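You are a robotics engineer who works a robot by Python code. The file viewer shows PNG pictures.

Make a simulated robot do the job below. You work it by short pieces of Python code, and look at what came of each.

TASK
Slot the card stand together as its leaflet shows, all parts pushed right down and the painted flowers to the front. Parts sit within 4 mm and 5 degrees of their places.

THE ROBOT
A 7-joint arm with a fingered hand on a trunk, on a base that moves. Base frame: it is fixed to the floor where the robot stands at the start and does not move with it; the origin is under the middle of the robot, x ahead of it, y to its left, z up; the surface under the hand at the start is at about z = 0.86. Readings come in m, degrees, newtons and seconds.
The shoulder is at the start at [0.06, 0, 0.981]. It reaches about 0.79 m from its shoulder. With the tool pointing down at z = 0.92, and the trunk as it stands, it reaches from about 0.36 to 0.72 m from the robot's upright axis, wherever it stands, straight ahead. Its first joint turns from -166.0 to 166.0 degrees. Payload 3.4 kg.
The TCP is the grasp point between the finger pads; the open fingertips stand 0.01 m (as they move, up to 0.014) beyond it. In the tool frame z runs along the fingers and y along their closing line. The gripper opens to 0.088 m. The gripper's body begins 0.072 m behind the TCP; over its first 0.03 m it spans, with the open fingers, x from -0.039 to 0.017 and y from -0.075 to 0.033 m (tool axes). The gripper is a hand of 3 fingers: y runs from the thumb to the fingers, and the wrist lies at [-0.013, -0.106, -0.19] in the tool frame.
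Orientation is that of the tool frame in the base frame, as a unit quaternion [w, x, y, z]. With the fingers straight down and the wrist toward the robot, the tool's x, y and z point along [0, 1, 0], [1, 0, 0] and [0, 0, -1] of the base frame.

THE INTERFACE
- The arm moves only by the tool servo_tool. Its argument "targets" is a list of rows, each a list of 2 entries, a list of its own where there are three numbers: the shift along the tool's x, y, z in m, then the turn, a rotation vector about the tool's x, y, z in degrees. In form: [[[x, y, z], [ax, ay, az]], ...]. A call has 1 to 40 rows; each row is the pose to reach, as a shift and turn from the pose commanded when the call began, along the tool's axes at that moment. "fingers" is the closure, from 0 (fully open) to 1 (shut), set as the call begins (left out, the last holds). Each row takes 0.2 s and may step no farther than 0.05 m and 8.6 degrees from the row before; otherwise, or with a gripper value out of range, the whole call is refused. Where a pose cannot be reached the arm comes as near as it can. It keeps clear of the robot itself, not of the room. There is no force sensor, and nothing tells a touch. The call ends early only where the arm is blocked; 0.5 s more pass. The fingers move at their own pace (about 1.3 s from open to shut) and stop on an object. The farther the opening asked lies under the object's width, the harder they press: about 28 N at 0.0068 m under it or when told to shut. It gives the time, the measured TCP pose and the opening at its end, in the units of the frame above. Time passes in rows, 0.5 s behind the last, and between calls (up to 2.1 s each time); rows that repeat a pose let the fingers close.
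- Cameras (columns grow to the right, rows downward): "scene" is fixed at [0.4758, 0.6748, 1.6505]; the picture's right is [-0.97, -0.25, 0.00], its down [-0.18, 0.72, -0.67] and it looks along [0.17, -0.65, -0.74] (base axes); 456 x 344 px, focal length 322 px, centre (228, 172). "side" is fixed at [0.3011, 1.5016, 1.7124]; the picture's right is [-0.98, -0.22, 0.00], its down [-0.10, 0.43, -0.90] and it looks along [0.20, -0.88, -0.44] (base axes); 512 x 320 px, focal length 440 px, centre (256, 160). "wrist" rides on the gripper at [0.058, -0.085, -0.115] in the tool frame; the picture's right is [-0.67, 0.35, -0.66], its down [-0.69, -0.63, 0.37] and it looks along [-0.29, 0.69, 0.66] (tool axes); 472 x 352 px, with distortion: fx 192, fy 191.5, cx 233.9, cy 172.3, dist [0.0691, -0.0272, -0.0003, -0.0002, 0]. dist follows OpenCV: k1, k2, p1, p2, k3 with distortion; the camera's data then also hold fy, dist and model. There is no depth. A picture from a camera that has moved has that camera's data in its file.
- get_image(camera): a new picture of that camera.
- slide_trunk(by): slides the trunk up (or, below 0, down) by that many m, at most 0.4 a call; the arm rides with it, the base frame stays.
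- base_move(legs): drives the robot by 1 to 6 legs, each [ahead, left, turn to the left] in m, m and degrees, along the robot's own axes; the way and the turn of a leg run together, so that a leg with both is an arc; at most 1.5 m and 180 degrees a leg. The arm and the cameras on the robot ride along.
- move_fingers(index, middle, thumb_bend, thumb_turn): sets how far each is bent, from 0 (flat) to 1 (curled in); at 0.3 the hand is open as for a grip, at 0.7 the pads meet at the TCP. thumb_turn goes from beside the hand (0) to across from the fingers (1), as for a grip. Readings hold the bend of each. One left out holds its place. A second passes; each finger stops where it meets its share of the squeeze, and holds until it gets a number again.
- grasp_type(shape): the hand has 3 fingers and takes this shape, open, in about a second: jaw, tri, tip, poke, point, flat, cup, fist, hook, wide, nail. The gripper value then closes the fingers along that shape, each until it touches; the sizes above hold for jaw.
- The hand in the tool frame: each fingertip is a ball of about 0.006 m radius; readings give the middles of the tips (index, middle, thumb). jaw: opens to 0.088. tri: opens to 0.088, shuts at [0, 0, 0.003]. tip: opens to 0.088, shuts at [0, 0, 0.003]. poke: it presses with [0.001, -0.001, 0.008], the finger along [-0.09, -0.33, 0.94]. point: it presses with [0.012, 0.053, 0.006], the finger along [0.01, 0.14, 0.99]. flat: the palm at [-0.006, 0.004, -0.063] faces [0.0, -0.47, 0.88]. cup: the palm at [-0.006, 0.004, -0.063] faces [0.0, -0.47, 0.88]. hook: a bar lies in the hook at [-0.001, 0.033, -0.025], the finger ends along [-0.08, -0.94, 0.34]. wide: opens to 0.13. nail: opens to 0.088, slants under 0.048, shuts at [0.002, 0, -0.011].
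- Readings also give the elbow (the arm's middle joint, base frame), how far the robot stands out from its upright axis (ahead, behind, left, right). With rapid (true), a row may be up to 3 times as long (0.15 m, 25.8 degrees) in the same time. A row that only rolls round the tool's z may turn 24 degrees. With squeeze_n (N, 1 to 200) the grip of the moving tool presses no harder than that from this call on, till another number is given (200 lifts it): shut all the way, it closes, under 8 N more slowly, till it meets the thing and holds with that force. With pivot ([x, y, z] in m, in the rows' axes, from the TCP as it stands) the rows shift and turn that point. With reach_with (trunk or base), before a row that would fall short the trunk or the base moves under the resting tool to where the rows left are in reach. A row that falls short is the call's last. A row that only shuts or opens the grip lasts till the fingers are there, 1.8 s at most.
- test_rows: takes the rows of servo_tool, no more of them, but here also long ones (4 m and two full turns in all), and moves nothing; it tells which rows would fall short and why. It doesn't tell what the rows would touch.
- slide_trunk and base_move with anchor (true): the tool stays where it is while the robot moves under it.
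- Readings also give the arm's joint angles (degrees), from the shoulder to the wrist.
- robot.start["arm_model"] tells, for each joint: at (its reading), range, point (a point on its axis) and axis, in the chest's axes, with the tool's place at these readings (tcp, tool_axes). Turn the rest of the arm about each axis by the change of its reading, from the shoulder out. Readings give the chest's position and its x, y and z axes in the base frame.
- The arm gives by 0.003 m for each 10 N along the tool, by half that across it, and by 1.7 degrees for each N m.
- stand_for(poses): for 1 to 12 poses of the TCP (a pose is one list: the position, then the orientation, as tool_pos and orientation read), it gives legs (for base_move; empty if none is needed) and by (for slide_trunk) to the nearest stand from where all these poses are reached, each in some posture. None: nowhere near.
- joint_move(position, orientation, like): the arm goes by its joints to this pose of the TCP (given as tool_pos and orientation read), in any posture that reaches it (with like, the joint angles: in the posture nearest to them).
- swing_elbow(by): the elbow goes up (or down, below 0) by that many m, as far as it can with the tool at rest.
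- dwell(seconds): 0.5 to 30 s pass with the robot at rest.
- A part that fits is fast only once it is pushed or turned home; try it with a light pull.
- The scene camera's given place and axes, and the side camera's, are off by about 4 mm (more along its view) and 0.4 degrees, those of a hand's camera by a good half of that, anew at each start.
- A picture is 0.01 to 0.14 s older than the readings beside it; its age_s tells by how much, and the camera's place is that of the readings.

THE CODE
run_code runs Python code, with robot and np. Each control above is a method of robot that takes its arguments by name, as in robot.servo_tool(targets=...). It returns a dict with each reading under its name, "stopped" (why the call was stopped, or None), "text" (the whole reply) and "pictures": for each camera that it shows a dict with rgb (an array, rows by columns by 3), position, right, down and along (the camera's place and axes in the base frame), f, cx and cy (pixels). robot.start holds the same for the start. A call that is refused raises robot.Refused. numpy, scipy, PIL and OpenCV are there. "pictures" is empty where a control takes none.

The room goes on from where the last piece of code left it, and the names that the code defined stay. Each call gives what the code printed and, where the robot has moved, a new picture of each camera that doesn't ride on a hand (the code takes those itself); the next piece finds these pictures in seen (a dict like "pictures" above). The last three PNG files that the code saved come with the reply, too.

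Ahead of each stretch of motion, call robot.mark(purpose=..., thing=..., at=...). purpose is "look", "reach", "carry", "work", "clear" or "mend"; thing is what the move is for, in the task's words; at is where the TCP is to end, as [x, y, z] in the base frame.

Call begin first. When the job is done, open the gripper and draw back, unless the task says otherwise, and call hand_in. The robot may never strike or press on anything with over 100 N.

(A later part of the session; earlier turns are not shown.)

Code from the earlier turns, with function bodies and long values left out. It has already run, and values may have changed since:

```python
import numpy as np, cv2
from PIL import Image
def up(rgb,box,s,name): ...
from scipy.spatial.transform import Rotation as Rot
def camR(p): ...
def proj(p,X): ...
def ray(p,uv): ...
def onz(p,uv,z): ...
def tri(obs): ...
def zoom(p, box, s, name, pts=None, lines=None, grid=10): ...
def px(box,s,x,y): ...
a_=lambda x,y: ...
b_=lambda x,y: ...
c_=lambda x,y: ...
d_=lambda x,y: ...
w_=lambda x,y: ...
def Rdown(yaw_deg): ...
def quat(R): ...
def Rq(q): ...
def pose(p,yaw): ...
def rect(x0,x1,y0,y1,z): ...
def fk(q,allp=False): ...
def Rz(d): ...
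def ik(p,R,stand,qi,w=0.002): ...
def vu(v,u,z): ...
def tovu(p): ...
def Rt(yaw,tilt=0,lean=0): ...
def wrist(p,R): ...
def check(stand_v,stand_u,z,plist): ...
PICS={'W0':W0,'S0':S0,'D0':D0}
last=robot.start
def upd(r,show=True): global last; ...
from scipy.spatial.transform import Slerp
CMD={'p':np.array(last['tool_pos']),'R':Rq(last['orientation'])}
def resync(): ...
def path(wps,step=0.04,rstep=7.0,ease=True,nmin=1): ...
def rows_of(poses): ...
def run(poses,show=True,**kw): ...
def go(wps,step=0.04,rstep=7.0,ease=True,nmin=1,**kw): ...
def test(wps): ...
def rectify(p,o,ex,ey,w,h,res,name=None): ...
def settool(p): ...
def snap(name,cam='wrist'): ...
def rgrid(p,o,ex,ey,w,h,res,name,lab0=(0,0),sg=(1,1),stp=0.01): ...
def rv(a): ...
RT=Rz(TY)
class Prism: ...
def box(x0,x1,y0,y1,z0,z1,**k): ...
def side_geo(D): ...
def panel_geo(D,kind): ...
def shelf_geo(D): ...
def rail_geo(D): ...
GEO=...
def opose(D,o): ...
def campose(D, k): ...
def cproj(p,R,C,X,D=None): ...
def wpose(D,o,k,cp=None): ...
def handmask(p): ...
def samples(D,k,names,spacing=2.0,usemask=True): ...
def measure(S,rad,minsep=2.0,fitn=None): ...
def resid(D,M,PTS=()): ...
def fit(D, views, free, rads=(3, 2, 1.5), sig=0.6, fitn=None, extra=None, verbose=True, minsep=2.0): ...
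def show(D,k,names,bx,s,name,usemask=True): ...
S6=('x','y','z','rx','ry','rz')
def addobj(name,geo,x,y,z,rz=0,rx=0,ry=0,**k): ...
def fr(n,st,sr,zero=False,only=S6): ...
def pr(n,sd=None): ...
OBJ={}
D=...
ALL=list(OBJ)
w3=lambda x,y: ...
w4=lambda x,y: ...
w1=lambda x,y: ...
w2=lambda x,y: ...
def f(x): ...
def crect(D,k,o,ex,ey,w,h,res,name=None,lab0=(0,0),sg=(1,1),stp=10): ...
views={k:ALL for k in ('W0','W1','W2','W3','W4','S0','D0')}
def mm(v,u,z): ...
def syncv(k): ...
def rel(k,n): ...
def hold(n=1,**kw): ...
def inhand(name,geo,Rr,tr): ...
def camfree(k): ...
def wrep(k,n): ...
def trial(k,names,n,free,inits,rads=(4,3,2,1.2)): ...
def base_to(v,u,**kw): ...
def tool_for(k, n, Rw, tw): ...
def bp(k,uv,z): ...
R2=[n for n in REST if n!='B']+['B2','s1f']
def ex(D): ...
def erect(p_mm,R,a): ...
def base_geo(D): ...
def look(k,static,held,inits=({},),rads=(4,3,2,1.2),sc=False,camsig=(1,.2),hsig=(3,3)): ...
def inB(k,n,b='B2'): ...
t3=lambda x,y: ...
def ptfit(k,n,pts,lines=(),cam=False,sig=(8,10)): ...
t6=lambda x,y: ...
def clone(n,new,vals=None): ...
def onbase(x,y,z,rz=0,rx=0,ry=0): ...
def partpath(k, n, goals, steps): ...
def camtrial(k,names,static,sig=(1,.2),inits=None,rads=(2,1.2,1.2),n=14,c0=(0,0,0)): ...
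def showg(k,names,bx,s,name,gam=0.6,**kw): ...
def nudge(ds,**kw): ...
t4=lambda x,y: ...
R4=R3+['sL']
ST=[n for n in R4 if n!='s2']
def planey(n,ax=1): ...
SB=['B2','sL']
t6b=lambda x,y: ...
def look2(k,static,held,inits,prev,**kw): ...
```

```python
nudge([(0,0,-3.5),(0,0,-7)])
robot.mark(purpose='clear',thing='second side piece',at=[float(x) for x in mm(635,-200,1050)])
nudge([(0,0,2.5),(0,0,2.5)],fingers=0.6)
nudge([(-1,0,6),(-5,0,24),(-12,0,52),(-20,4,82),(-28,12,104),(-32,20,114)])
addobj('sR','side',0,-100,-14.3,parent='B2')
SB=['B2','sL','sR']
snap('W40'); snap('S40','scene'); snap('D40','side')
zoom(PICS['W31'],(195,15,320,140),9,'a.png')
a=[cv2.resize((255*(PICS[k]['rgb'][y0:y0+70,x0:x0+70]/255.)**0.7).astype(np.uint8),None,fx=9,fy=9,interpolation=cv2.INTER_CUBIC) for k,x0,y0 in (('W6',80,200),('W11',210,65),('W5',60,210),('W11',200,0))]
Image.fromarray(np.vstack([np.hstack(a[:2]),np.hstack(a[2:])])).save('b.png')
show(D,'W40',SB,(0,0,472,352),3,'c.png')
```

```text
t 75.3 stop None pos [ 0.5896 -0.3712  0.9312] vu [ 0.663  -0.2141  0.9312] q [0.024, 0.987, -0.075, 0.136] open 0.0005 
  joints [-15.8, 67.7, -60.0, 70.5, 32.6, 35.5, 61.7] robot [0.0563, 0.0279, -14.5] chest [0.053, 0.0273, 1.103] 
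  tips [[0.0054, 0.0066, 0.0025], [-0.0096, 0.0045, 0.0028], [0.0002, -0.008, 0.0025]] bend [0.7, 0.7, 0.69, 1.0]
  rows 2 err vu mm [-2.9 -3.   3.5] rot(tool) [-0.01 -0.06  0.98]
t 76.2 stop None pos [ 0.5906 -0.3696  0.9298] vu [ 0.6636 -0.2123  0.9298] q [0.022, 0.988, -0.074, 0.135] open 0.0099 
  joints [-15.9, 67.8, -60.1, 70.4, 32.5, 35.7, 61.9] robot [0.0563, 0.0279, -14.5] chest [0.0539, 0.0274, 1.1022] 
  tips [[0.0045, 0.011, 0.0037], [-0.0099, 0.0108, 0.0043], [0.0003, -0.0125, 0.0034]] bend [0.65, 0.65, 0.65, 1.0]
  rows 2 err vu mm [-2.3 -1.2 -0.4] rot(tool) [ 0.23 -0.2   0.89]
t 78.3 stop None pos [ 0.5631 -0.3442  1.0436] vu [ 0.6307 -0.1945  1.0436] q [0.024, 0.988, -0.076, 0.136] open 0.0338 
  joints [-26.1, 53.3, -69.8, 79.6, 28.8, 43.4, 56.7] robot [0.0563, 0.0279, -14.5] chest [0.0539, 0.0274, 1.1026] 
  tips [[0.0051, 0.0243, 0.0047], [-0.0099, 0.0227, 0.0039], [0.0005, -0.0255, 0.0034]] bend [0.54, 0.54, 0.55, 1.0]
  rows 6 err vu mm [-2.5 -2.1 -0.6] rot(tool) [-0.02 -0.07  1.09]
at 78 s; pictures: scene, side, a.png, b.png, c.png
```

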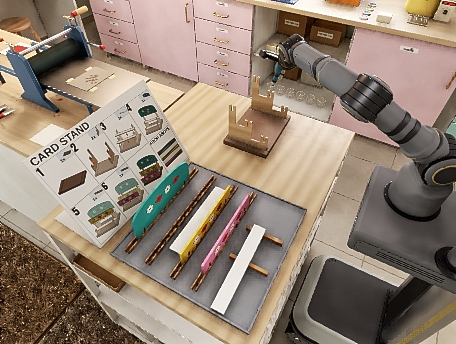

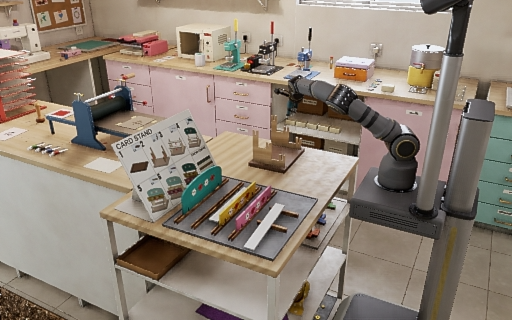

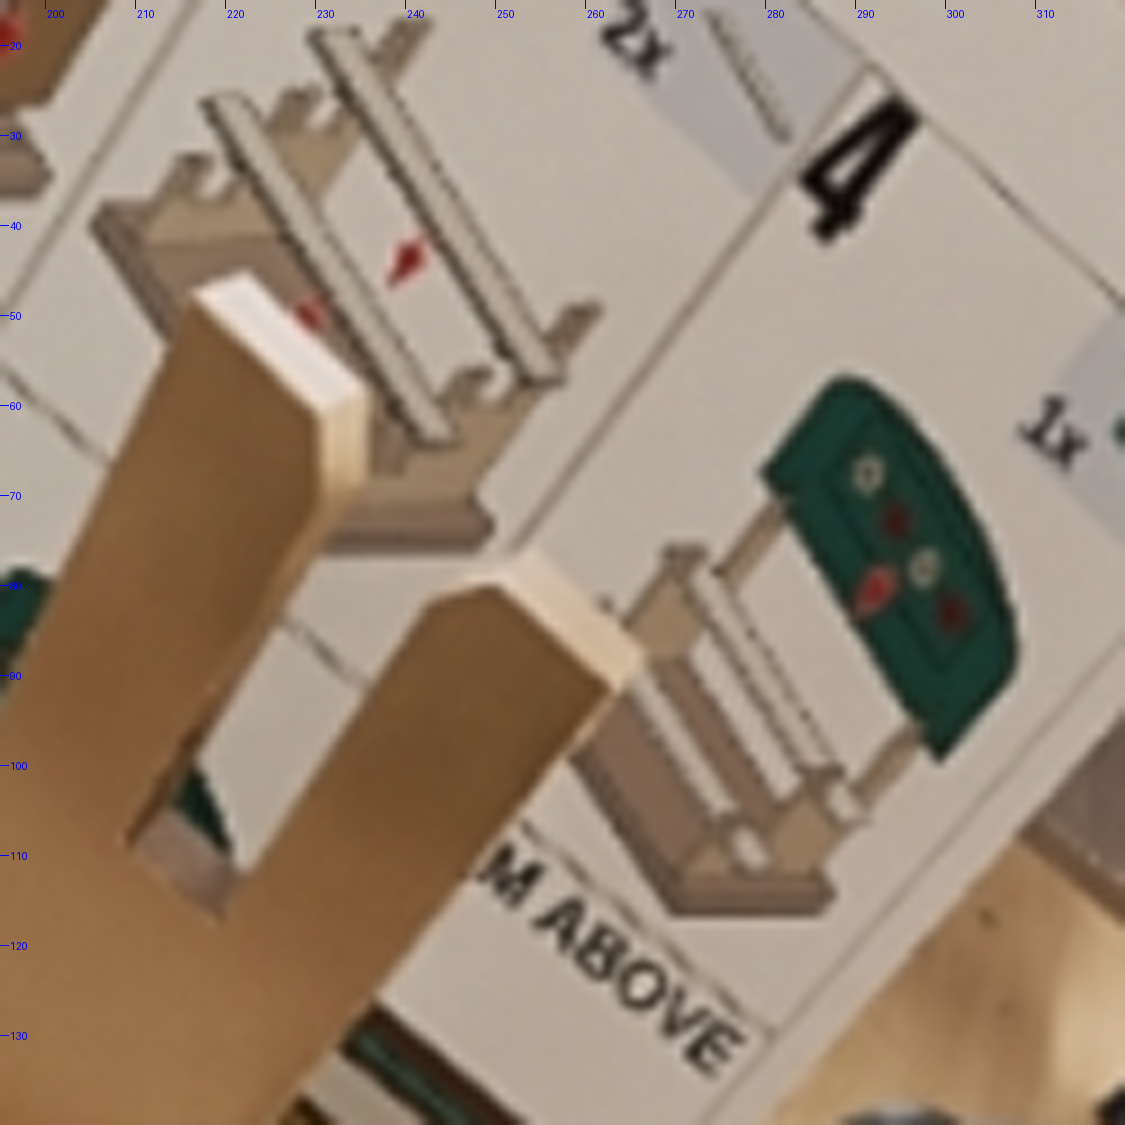

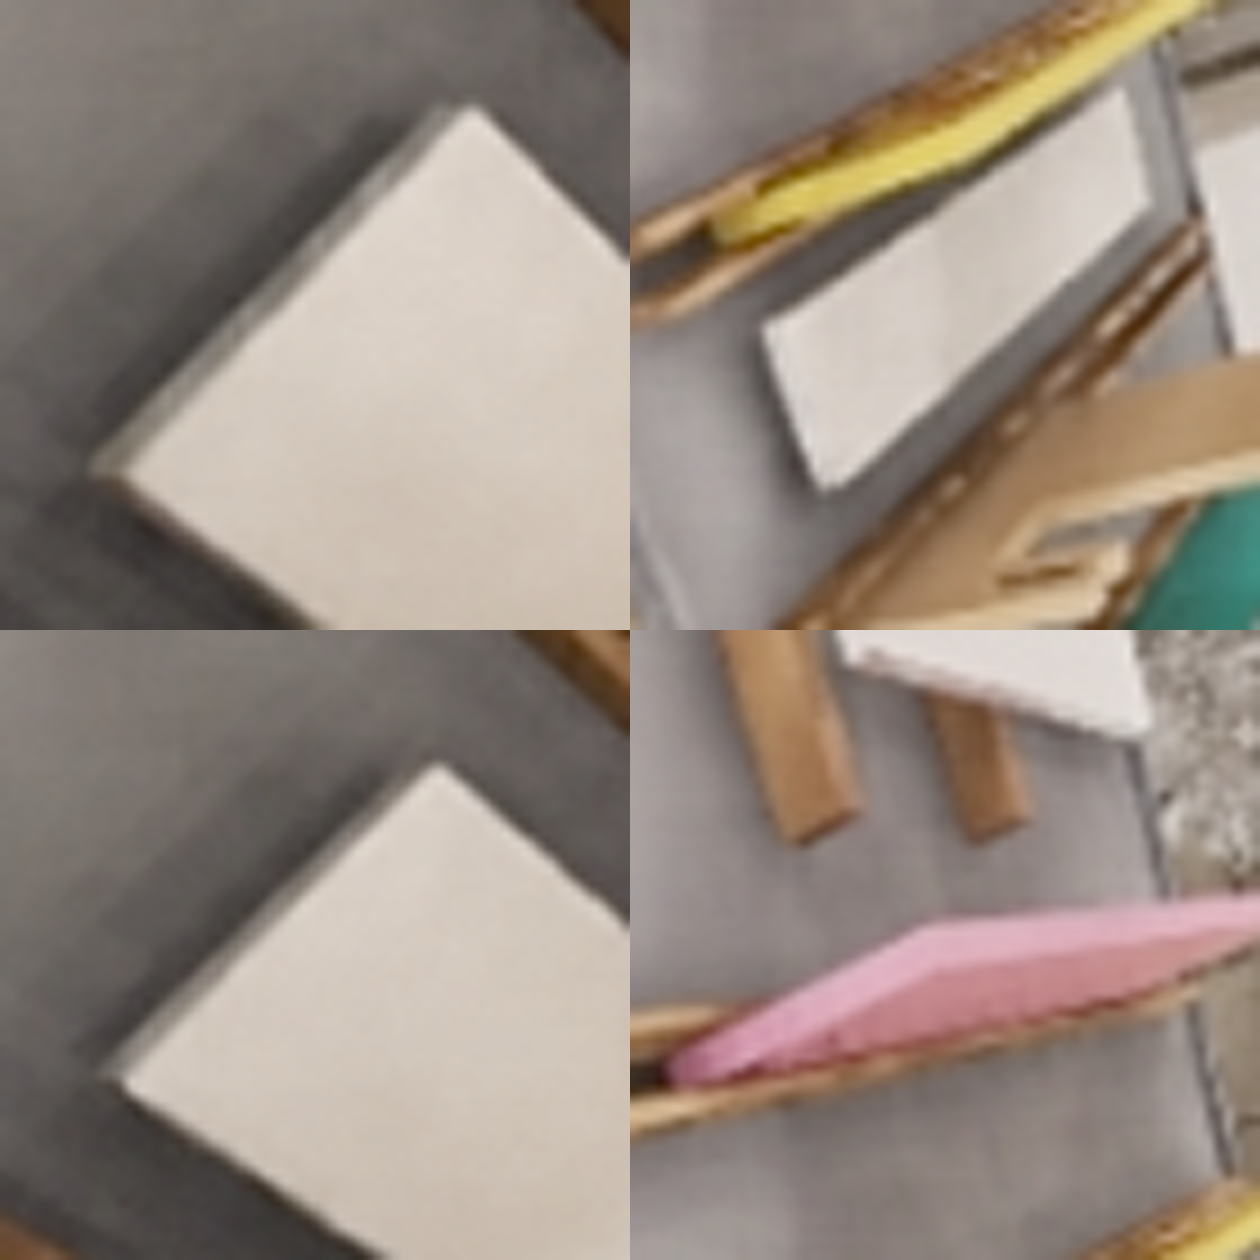

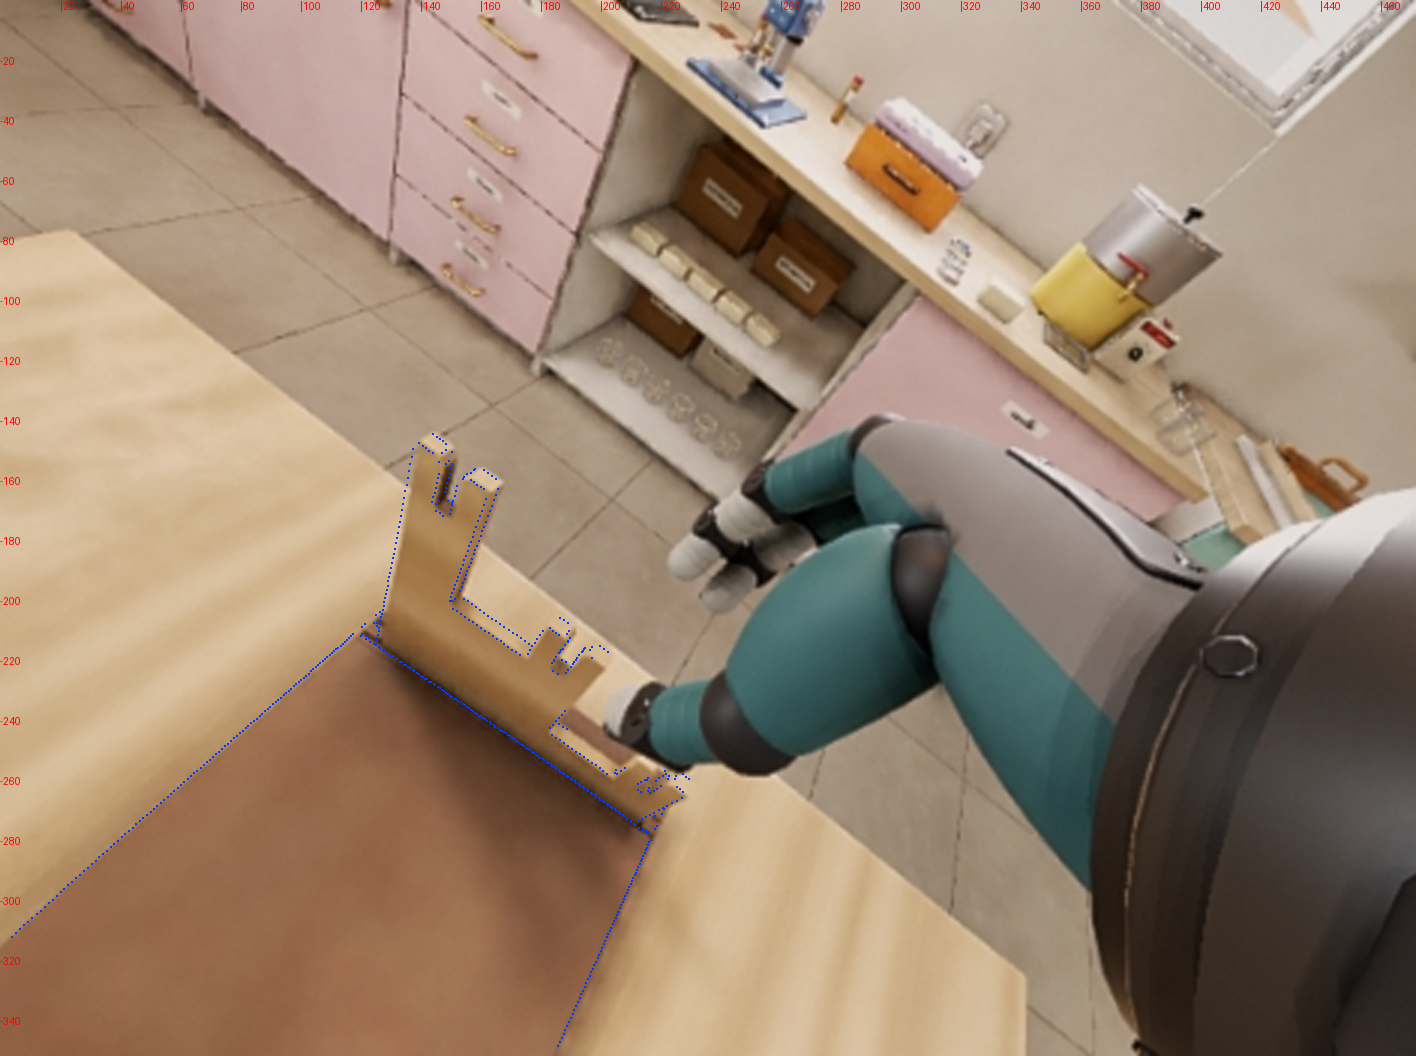

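```python
PICS['S28']=dict(PICS['S0']); 
def toolplane(k,wk,x0=0,res=0.25,name=None):
    cp=campose(D,wk); R,t=cp[2],cp[3]
    return crect(D,k,R@np.array([x0,80,-110])+t,-R[:,1],R[:,2],170,130,res,name,(80,-110),(-1,1))
del PICS['S28']
ims_=[toolplane('S0','W0'),toolplane('D0','W0'),toolplane('S12','W12'),toolplane('D12','W12')]
Image.fromarray(np.vstack([np.hstack(ims_[:2]),np.hstack(ims_[2:])])).save('a.png')
ims_=[toolplane('W0','W0'),toolplane('W3','W3'),toolplane('W28','W28'),toolplane('W33','W33')]
Image.fromarray(np.vstack([np.hstack(ims_[:2]),np.hstack(ims_[2:])])).save('b.png')
ims_=[toolplane('S27','W27'),toolplane('S17','W17'),toolplane('D5','W5'),toolplane('D8','W8')]
Image.fromarray(np.vstack([np.hstack(ims_[:2]),np.hstack(ims_[2:])])).save('c.png')
```

```text
at 78 s; pictures: a.png, b.png, c.png
```

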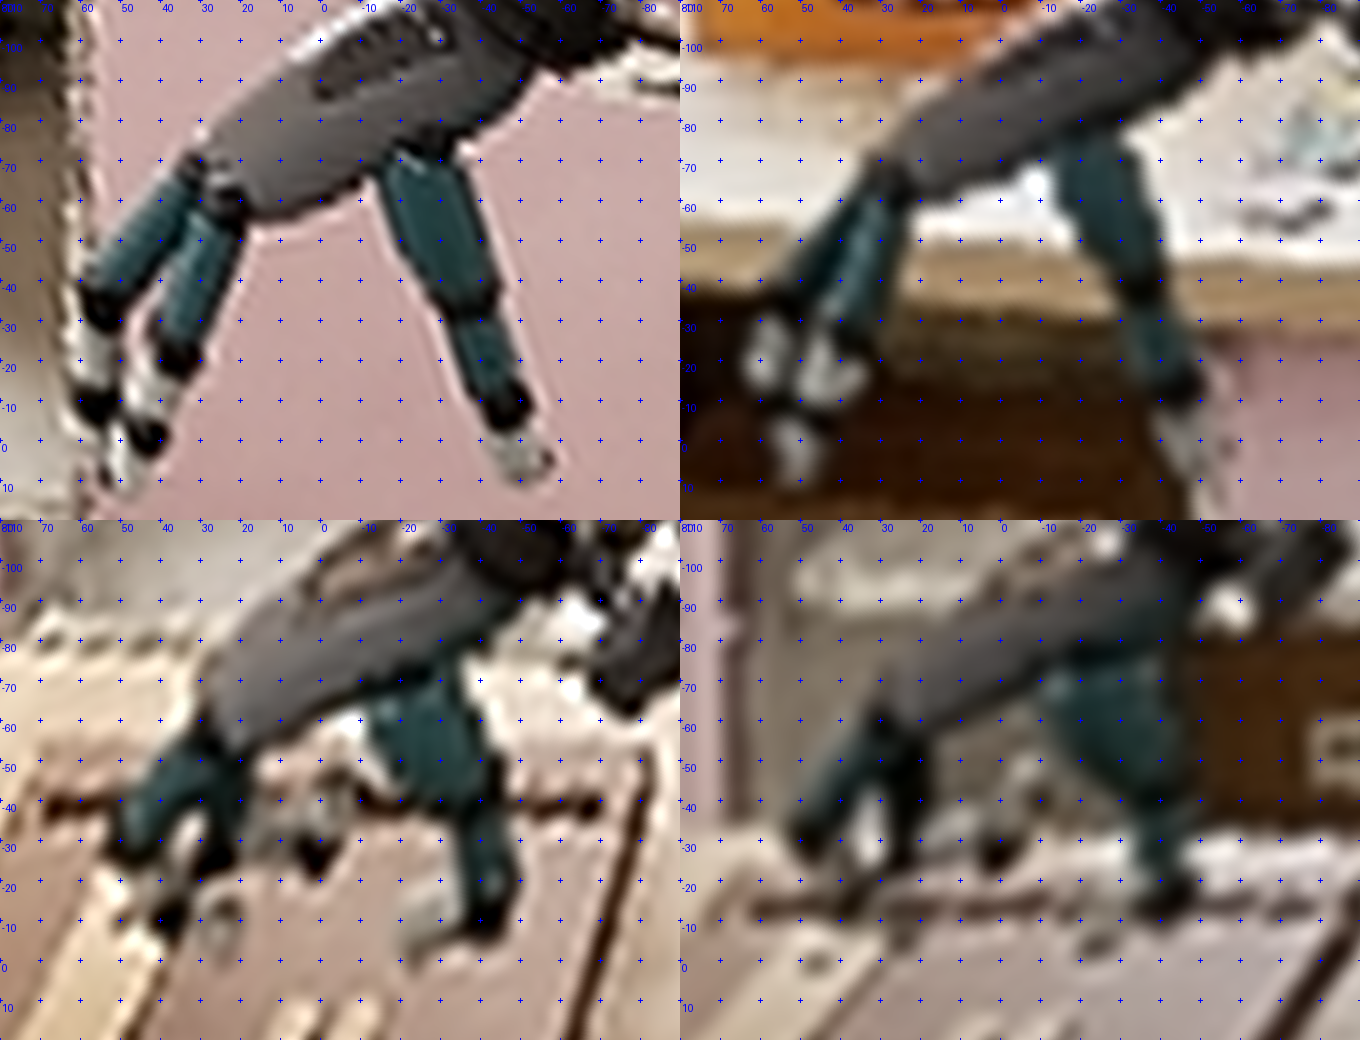

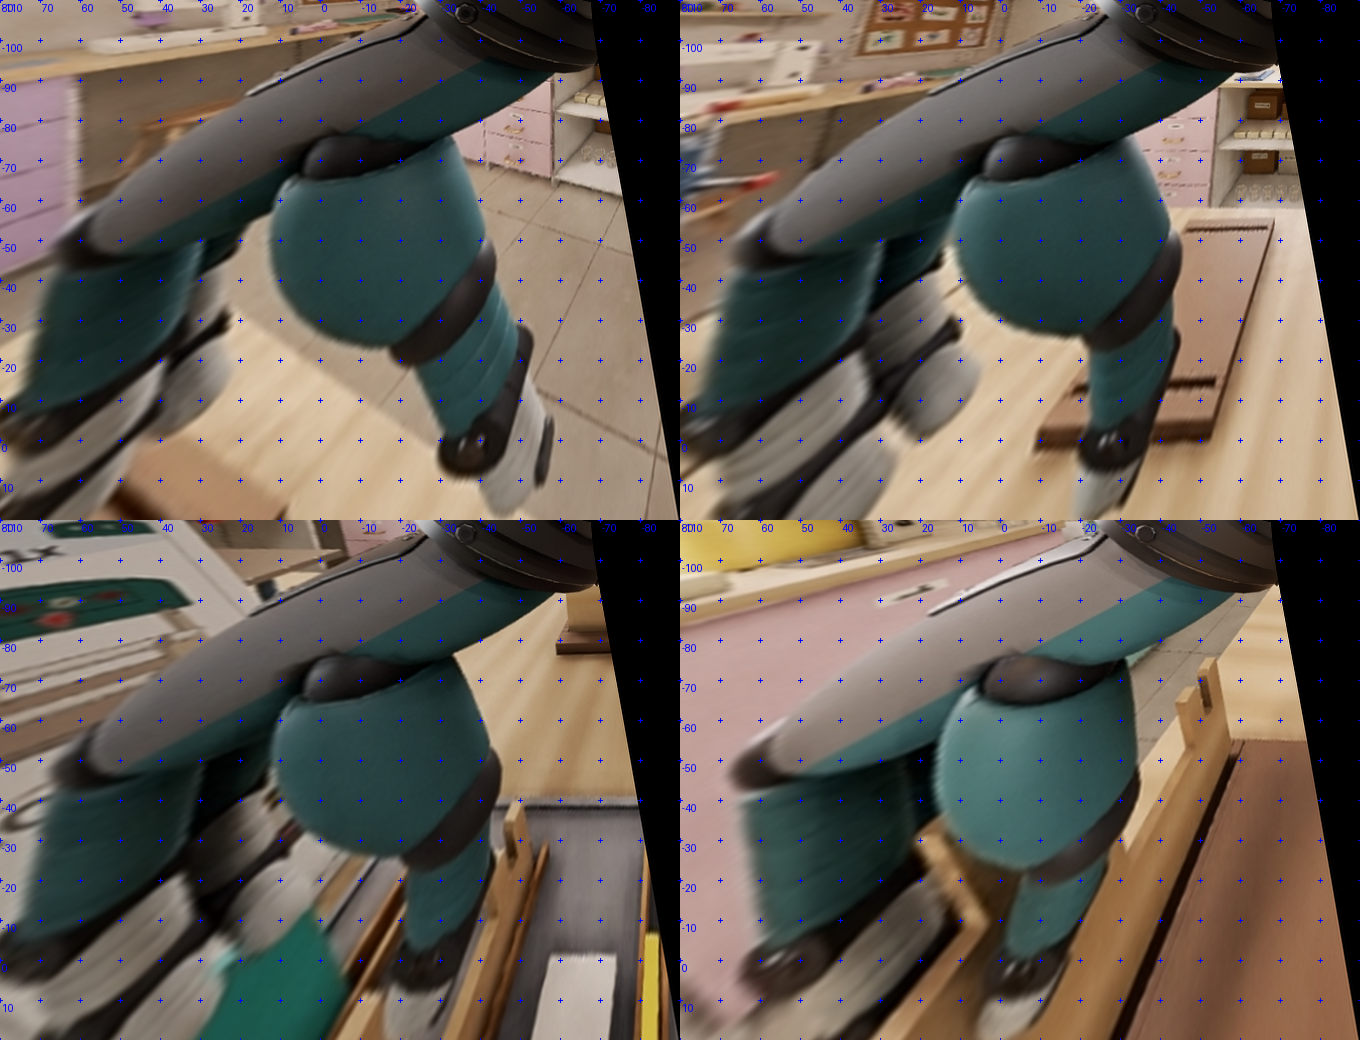

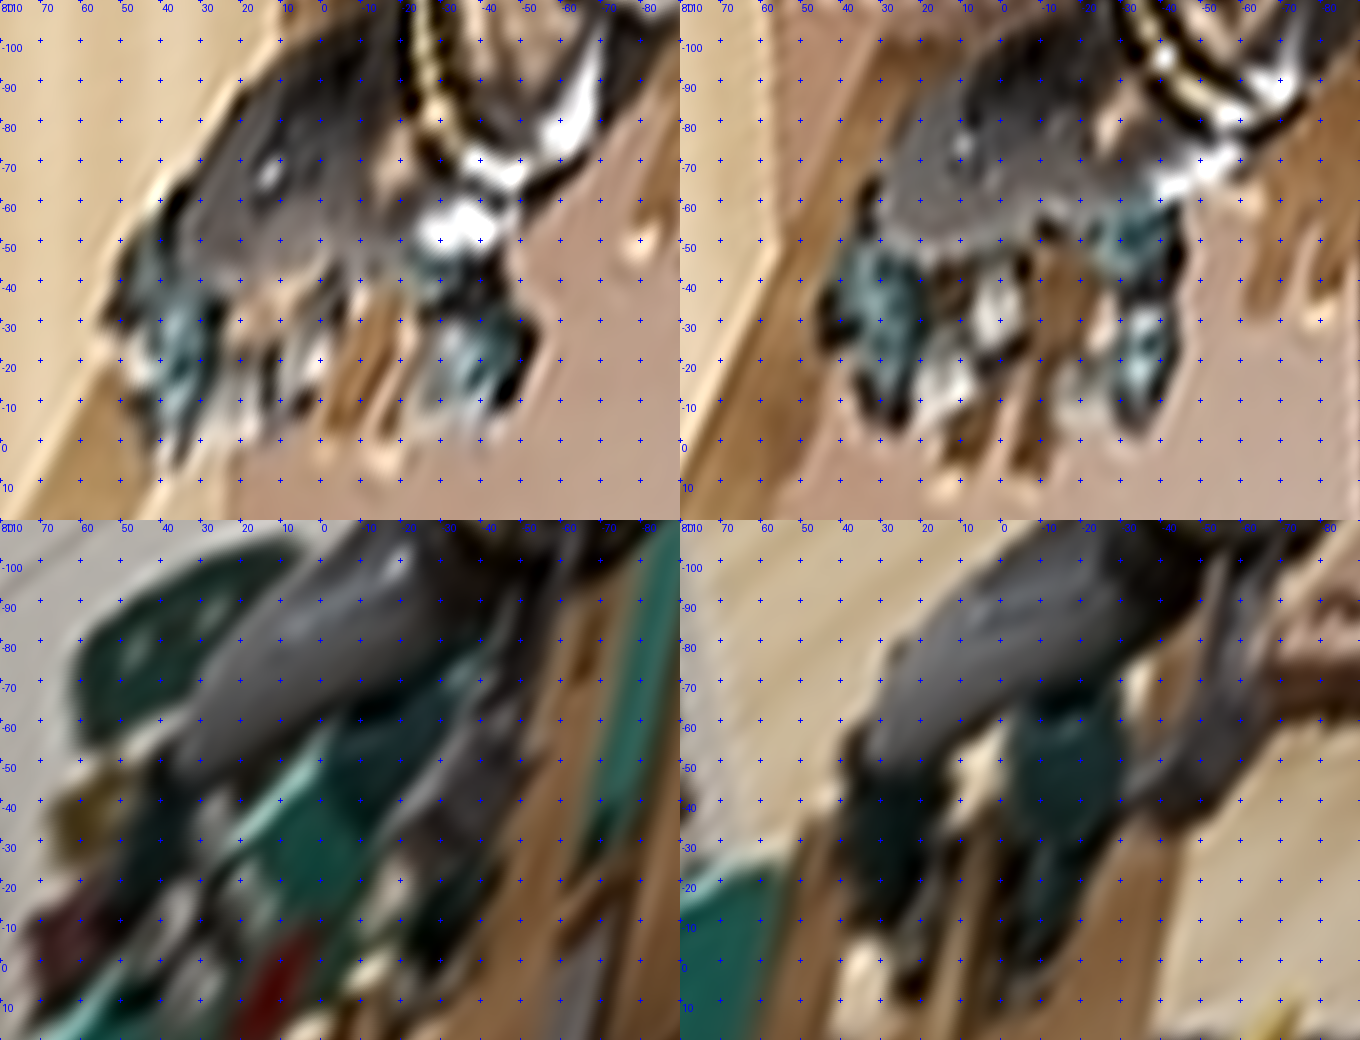

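```python
camtrial('W40',SB,SB,(2,.4),c0=(1,0,0)); 
for a in S6: D['W40.'+a]=0.
syncv('W40')
def shelfgrasp(n,du=0,roll=False):
    Ro,to=opose(D,OBJ[n]); x=Ro[:,1]; y=Ro[:,0].copy()
    if not roll: y[2]=0; y-=x*(x@y); y/=np.linalg.norm(y)
    R=np.stack([x,y,np.cross(x,y)],1); return to+x*du,R
c1,Rh1=shelfgrasp('h1',2.5); print(c1,Rh1)
robot.mark(purpose='reach',thing='first shelf',at=[float(x) for x in mm(*c1)])
RS=RT@Rh1; Rm=Slerp([0,1],Rot.from_matrix([CMD['R'],RS]))([0.3,0.8]).as_matrix()
wps=[(mm(565,-70,1075),Rm[0]),(mm(480,200,1040),Rm[1]),(mm(*(c1+[0,0,65])),RS)]
test(wps)
go(wps,fingers=0.45,rstep=8,step=0.045); print(last['elbow'])
TR=['G','Y','K','h2','h1','rK','rY','rS','rG']
look('W41',[n for n in TR if n!='h1'],None,sc=True)
f=fr('h1',2,2); sd=fit(D,{'W41':TR,'W3':ALL,'S0':ALL,'D0':ALL,'W11':R2},{**f,'Ts':(4,1.5),**camfree('W41')},rads=(3,2,1.2)); pr('h1',sd); print(D['Ts'],sd['Ts'])
showg('W41',TR,(0,0,472,352),3,'a.png',gam=0.8)
```

```text
cam W40 276 479 [ 0.65 -0.79 -0.78  0.63  0.23 -0.51] [276, 276, 275, 275, 275]
[447.9628 425.2026 884.5341] [[-0.0187  0.9998  0.0024]
 [ 0.9958  0.0189 -0.0894]
 [-0.0894  0.0007 -0.996 ]]
every row is in reach
fingertips at the last pose, as now bent (base frame): [[0.56, 0.301, 0.944], [0.556, 0.287, 0.946], [0.511, 0.307, 0.946]]
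t 83.5 stop None pos [0.5336 0.2996 0.9518] vu [0.4431 0.4221 0.9518] q [0.031, 0.783, 0.62, -0.036] open 0.0461 
  joints [-75.1, 36.9, -20.8, 90.8, -32.8, 42.3, 79.1] robot [0.0563, 0.0279, -14.5] chest [0.0548, 0.031, 1.1012] 
  tips [[0.0056, 0.0301, 0.0037], [-0.0097, 0.0296, 0.0039], [-0.0001, -0.0299, 0.0027]] bend [0.48, 0.48, 0.5, 1.0]
  rows 17 err vu mm [-4.9 -3.1  2.3] rot(tool) [-0.18 -0.31  0.04]
[0.2109, 0.1645, 1.2923]
cam W41 280 379 [ 0.23 -1.01 -0.66 -0.06 -0.02 -0.01] [280, 280, 280, 280, 280]
tool [443.6093 421.5827 949.3753] cmd [447.9628 425.2026 949.5341]
n 3883 med|r| 0.1
h1 x=448.26(0.14) y=422.57(0.11) z=883.76(0.27) rx=-5.16(0.15) ry=-3.70(0.92) rz=1.15(0.09)
2.7888479632098817 0.7724829135590694
at 83 s; pictures: scene, side, a.png
```

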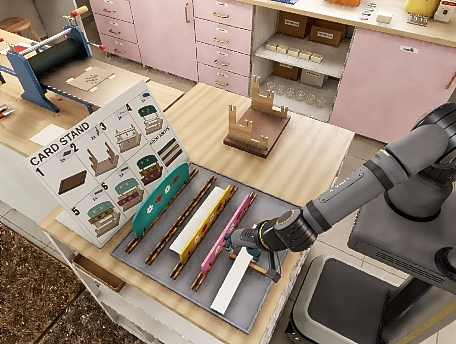

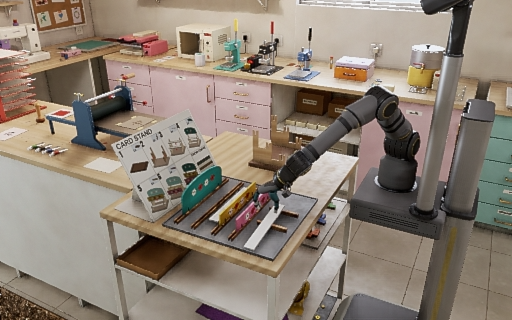

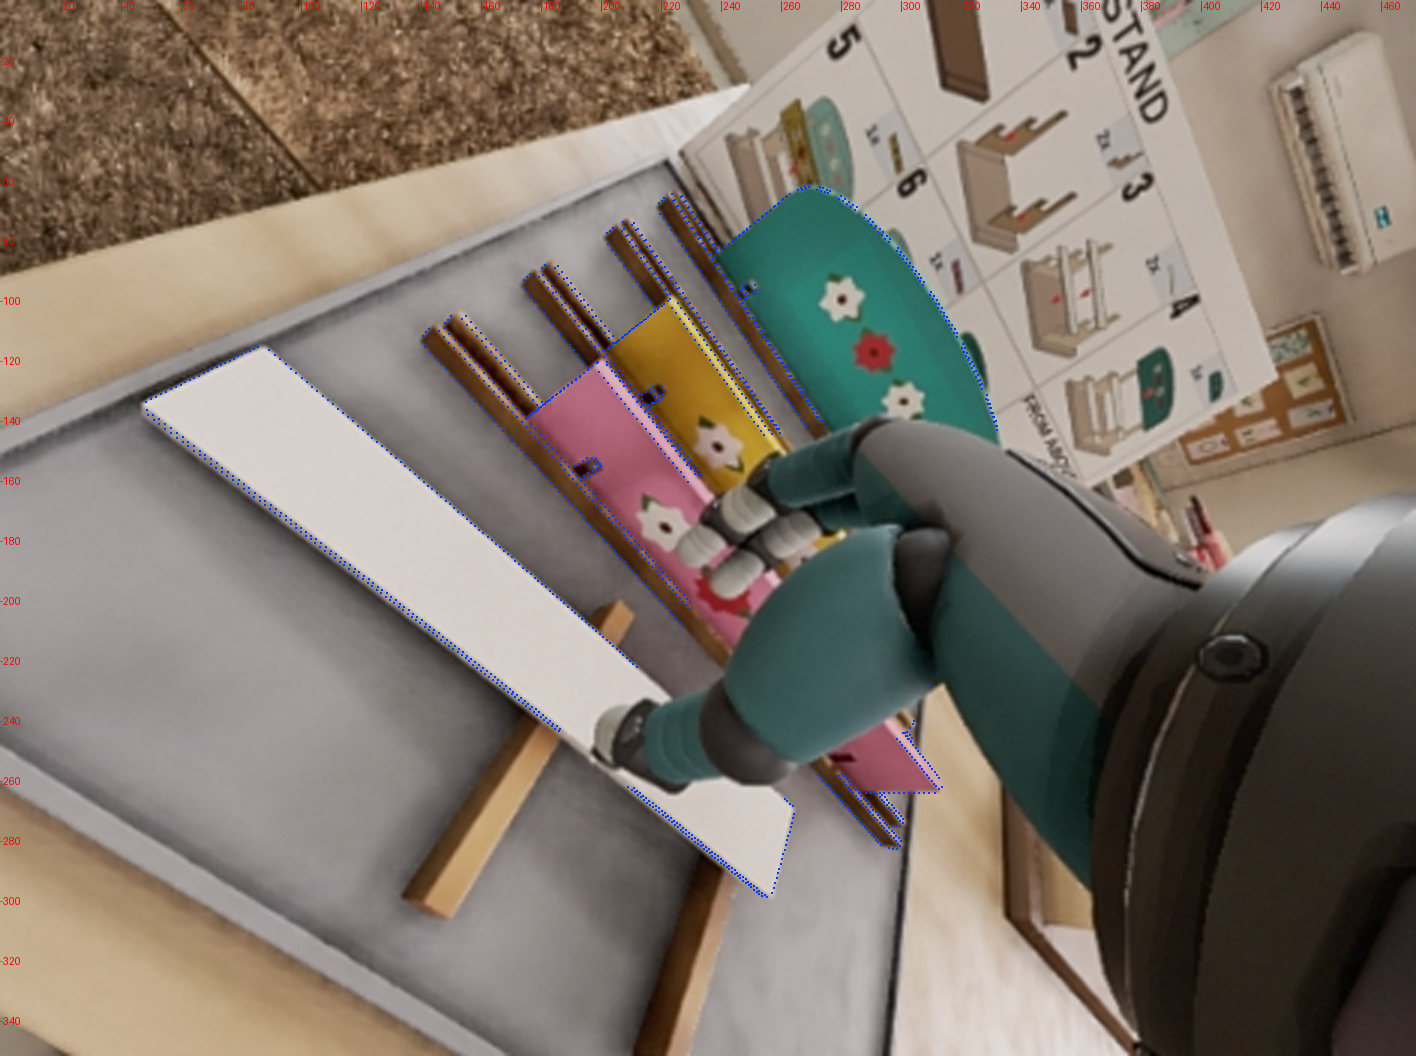

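```python
GEO['bat']=lambda D:[box(-D['bl']/2,D['bl']/2,-D['bw']/2,D['bw']/2,-D['bh'],0)]
D.update(bl=110,bw=10,bh=14)
for uv in [(139.5,299.5),(150,305),(208,200.5),(211,205),(134,298)]: print(uv,bp('W41',uv,879))
addobj('b1','bat',433,405,879); addobj('b2','bat',433,305,879)
V2={'W41':TR+['b1','b2'],'W3':ALL+['b1','b2'],'S0':ALL+['b1','b2'],'D0':ALL+['b1','b2'],'W11':R2+['b1','b2'],'W1':ALL+['b1','b2'],'W0':ALL+['b1','b2']}
f={**fr('b1',3,1,only=('x','y','z')),**fr('b2',3,1,only=('x','y','z')),'bl':(None,5),'bw':(None,3),'bh':(None,4)}
sd=fit(D,V2,f,rads=(4,3,2,1.2),fitn=['b1','b2']); pr('b1',sd); pr('b2',sd); print(D['bl'],D['bw'],D['bh'])
showg('W41',TR+['b1','b2'],(110,180,290,352),7,'a.png',gam=0.8)
zoom((255*(PICS['W41']['rgb']/255.)**0.8).astype(np.uint8),(35,105,135,205),12,'b.png')
show(D,'W11',R2+['b1','b2'],(195,0,275,45),15,'c.png')
```

```text
(139.5, 299.5) [377.5696 411.2954 879.    ]
(150, 305) [378.4195 400.9427 879.    ]
(208, 200.5) [489.166  407.3684 879.    ]
(211, 205) [487.8142 400.6682 879.    ]
(134, 298) [376.4847 415.8603 879.    ]
n 424 med|r| 0.144
b1 x=431.78(0.35) y=406.17(0.29) z=880.75(0.62) rx=0.00 ry=0.00 rz=0.00
b2 x=432.59(0.42) y=305.71(0.11) z=879.70(0.13) rx=0.00 ry=0.00 rz=0.00
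108.98764727322204 9.70557440355243 15.199128916719905
at 83 s; pictures: a.png, b.png, c.png
```

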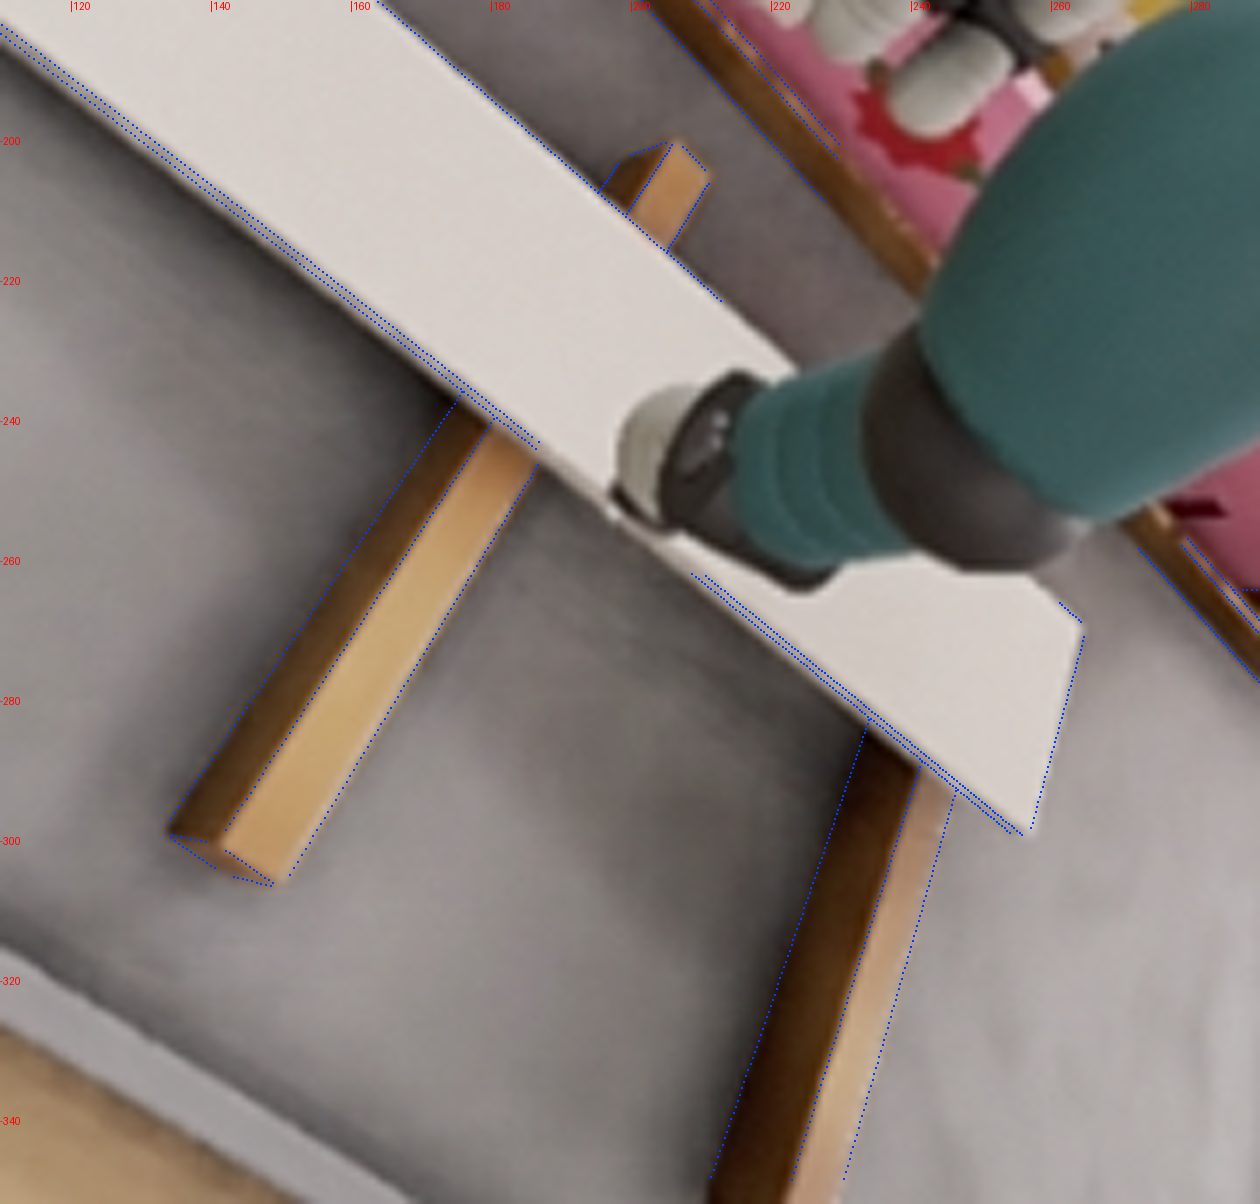

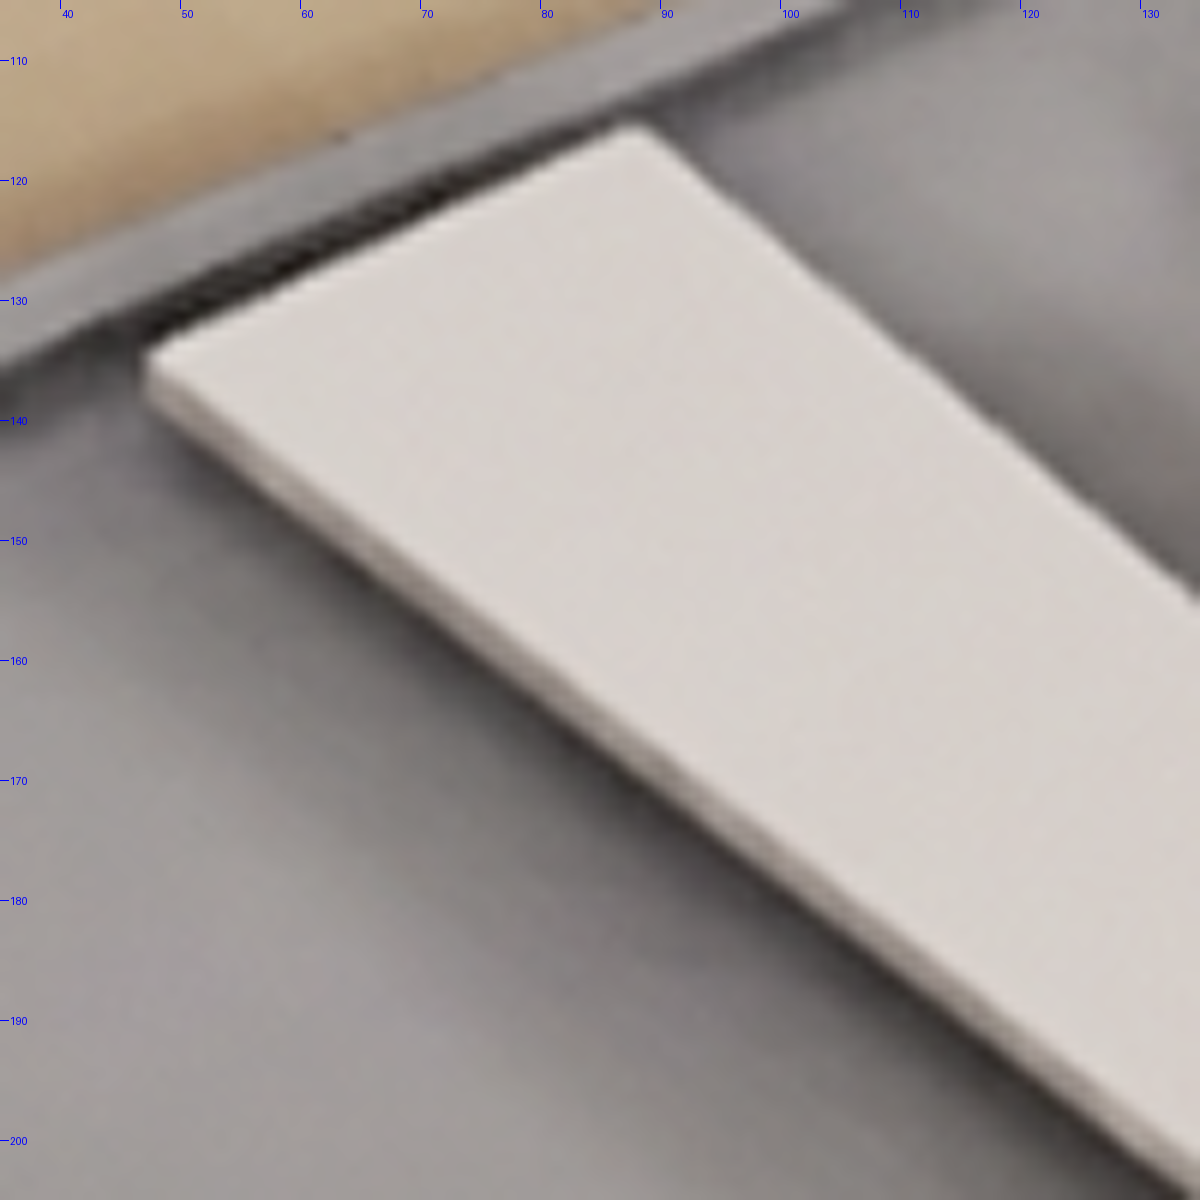

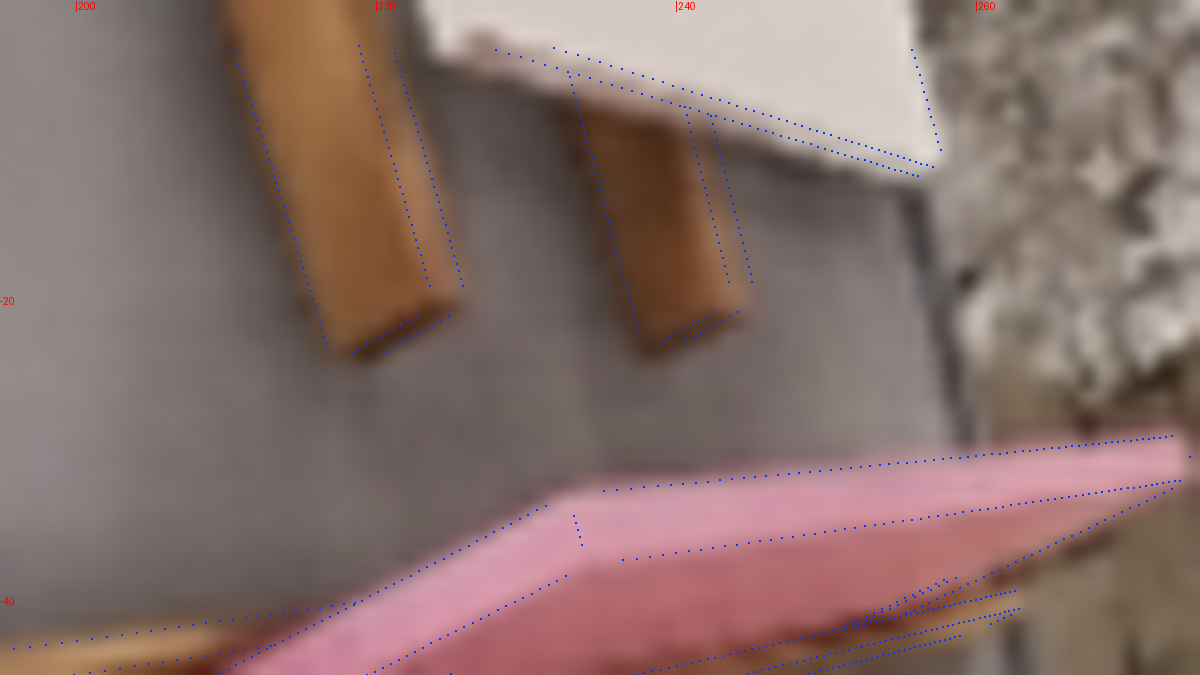

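```python
D['Ts']=5.8; D['h1.ry']=0; D['h2.ry']=0
V3={k:views[k] for k in ('W3','W4','W5','W6','W11','S0','D0','W9')}; V3['W41']=TR+['b1','b2']; V3['W28']=R4; V3['W29']=ST+[]
f={**fr('h1',2,2,only=('x','y','z','rx','rz')),**fr('h2',2,2,only=('x','y','z','rx','rz')),'h1.ry':(0,.3),'h2.ry':(0,.3),'Ts':(5.8,.7),'Ws':(None,1),'Ls':(None,1)}
sd=fit(D,V3,f,rads=(1.5,1.2,1.2),fitn=['h1','h2']); pr('h1',sd); pr('h2',sd); print(D['Ts'],sd['Ts'],D['Ws'],D['Ls'])
syncv('W41')
c1,Rh1=shelfgrasp('h1',4.8); RS=RT@Rh1
# tips (z=+3.3 in the tool) 0.4 mm under the shelf's mid-plane
g1=c1+Rh1[:,2]*(D['Ts']/2+0.4-3.3)+Rh1[:,1]*0.3; print(g1)
run([(mm(*(g1+[0,0,dz])),RS) for dz in (52,30,14,5,0)])
look('W42',[n for n in TR]+['b1','b2'],None)
Rr,tr=rel('W42','h1'); print(Rr,tr)
showg('W42',TR+['b1','b2'],(60,60,380,352),4,'a.png',gam=0.8)
```

```text
n 1504 med|r| 0.077
h1 x=448.13(0.10) y=422.38(0.11) z=884.57(0.22) rx=-4.98(0.12) ry=-0.02(0.26) rz=1.09(0.06)
h2 x=623.57(0.08) y=343.01(0.08) z=876.69(0.16) rx=0.03(0.08) ry=0.01(0.26) rz=0.00(0.03)
5.361120386016147 0.13685487596992688 34.868593160024034 250.10553869097086
[448.342  427.1861 884.3742]
t 84.8 stop None pos [0.5429 0.3074 0.8841] vu [0.4502 0.432  0.8841] q [0.027, 0.783, 0.62, -0.035] open 0.0461 
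  joints [-74.5, 47.2, -21.1, 87.8, -32.9, 36.0, 83.9] robot [0.0563, 0.0279, -14.5] chest [0.0549, 0.0311, 1.1012] 
  tips [[0.0056, 0.0301, 0.0037], [-0.0097, 0.0296, 0.0039], [-0.0001, -0.0299, 0.0027]] bend [0.48, 0.48, 0.5, 1.0]
  rows 5 err vu mm [ 1.8  4.8 -0.3] rot(tool) [ 0.07 -0.09  0.05]
cam W42 656 911 [ 0.9  -1.95 -0.07  0.01 -0.02 -0.06] [656, 656, 656, 656, 655]
tool [450.4734 430.013  884.0014] cmd [448.342  427.1861 884.3742]
[[-0.001   1.     -0.0008]
 [ 1.      0.001  -0.0013]
 [-0.0013 -0.0008 -1.    ]] [-7.6048 -2.4927  0.1022]
at 85 s; pictures: scene, side, a.png
```

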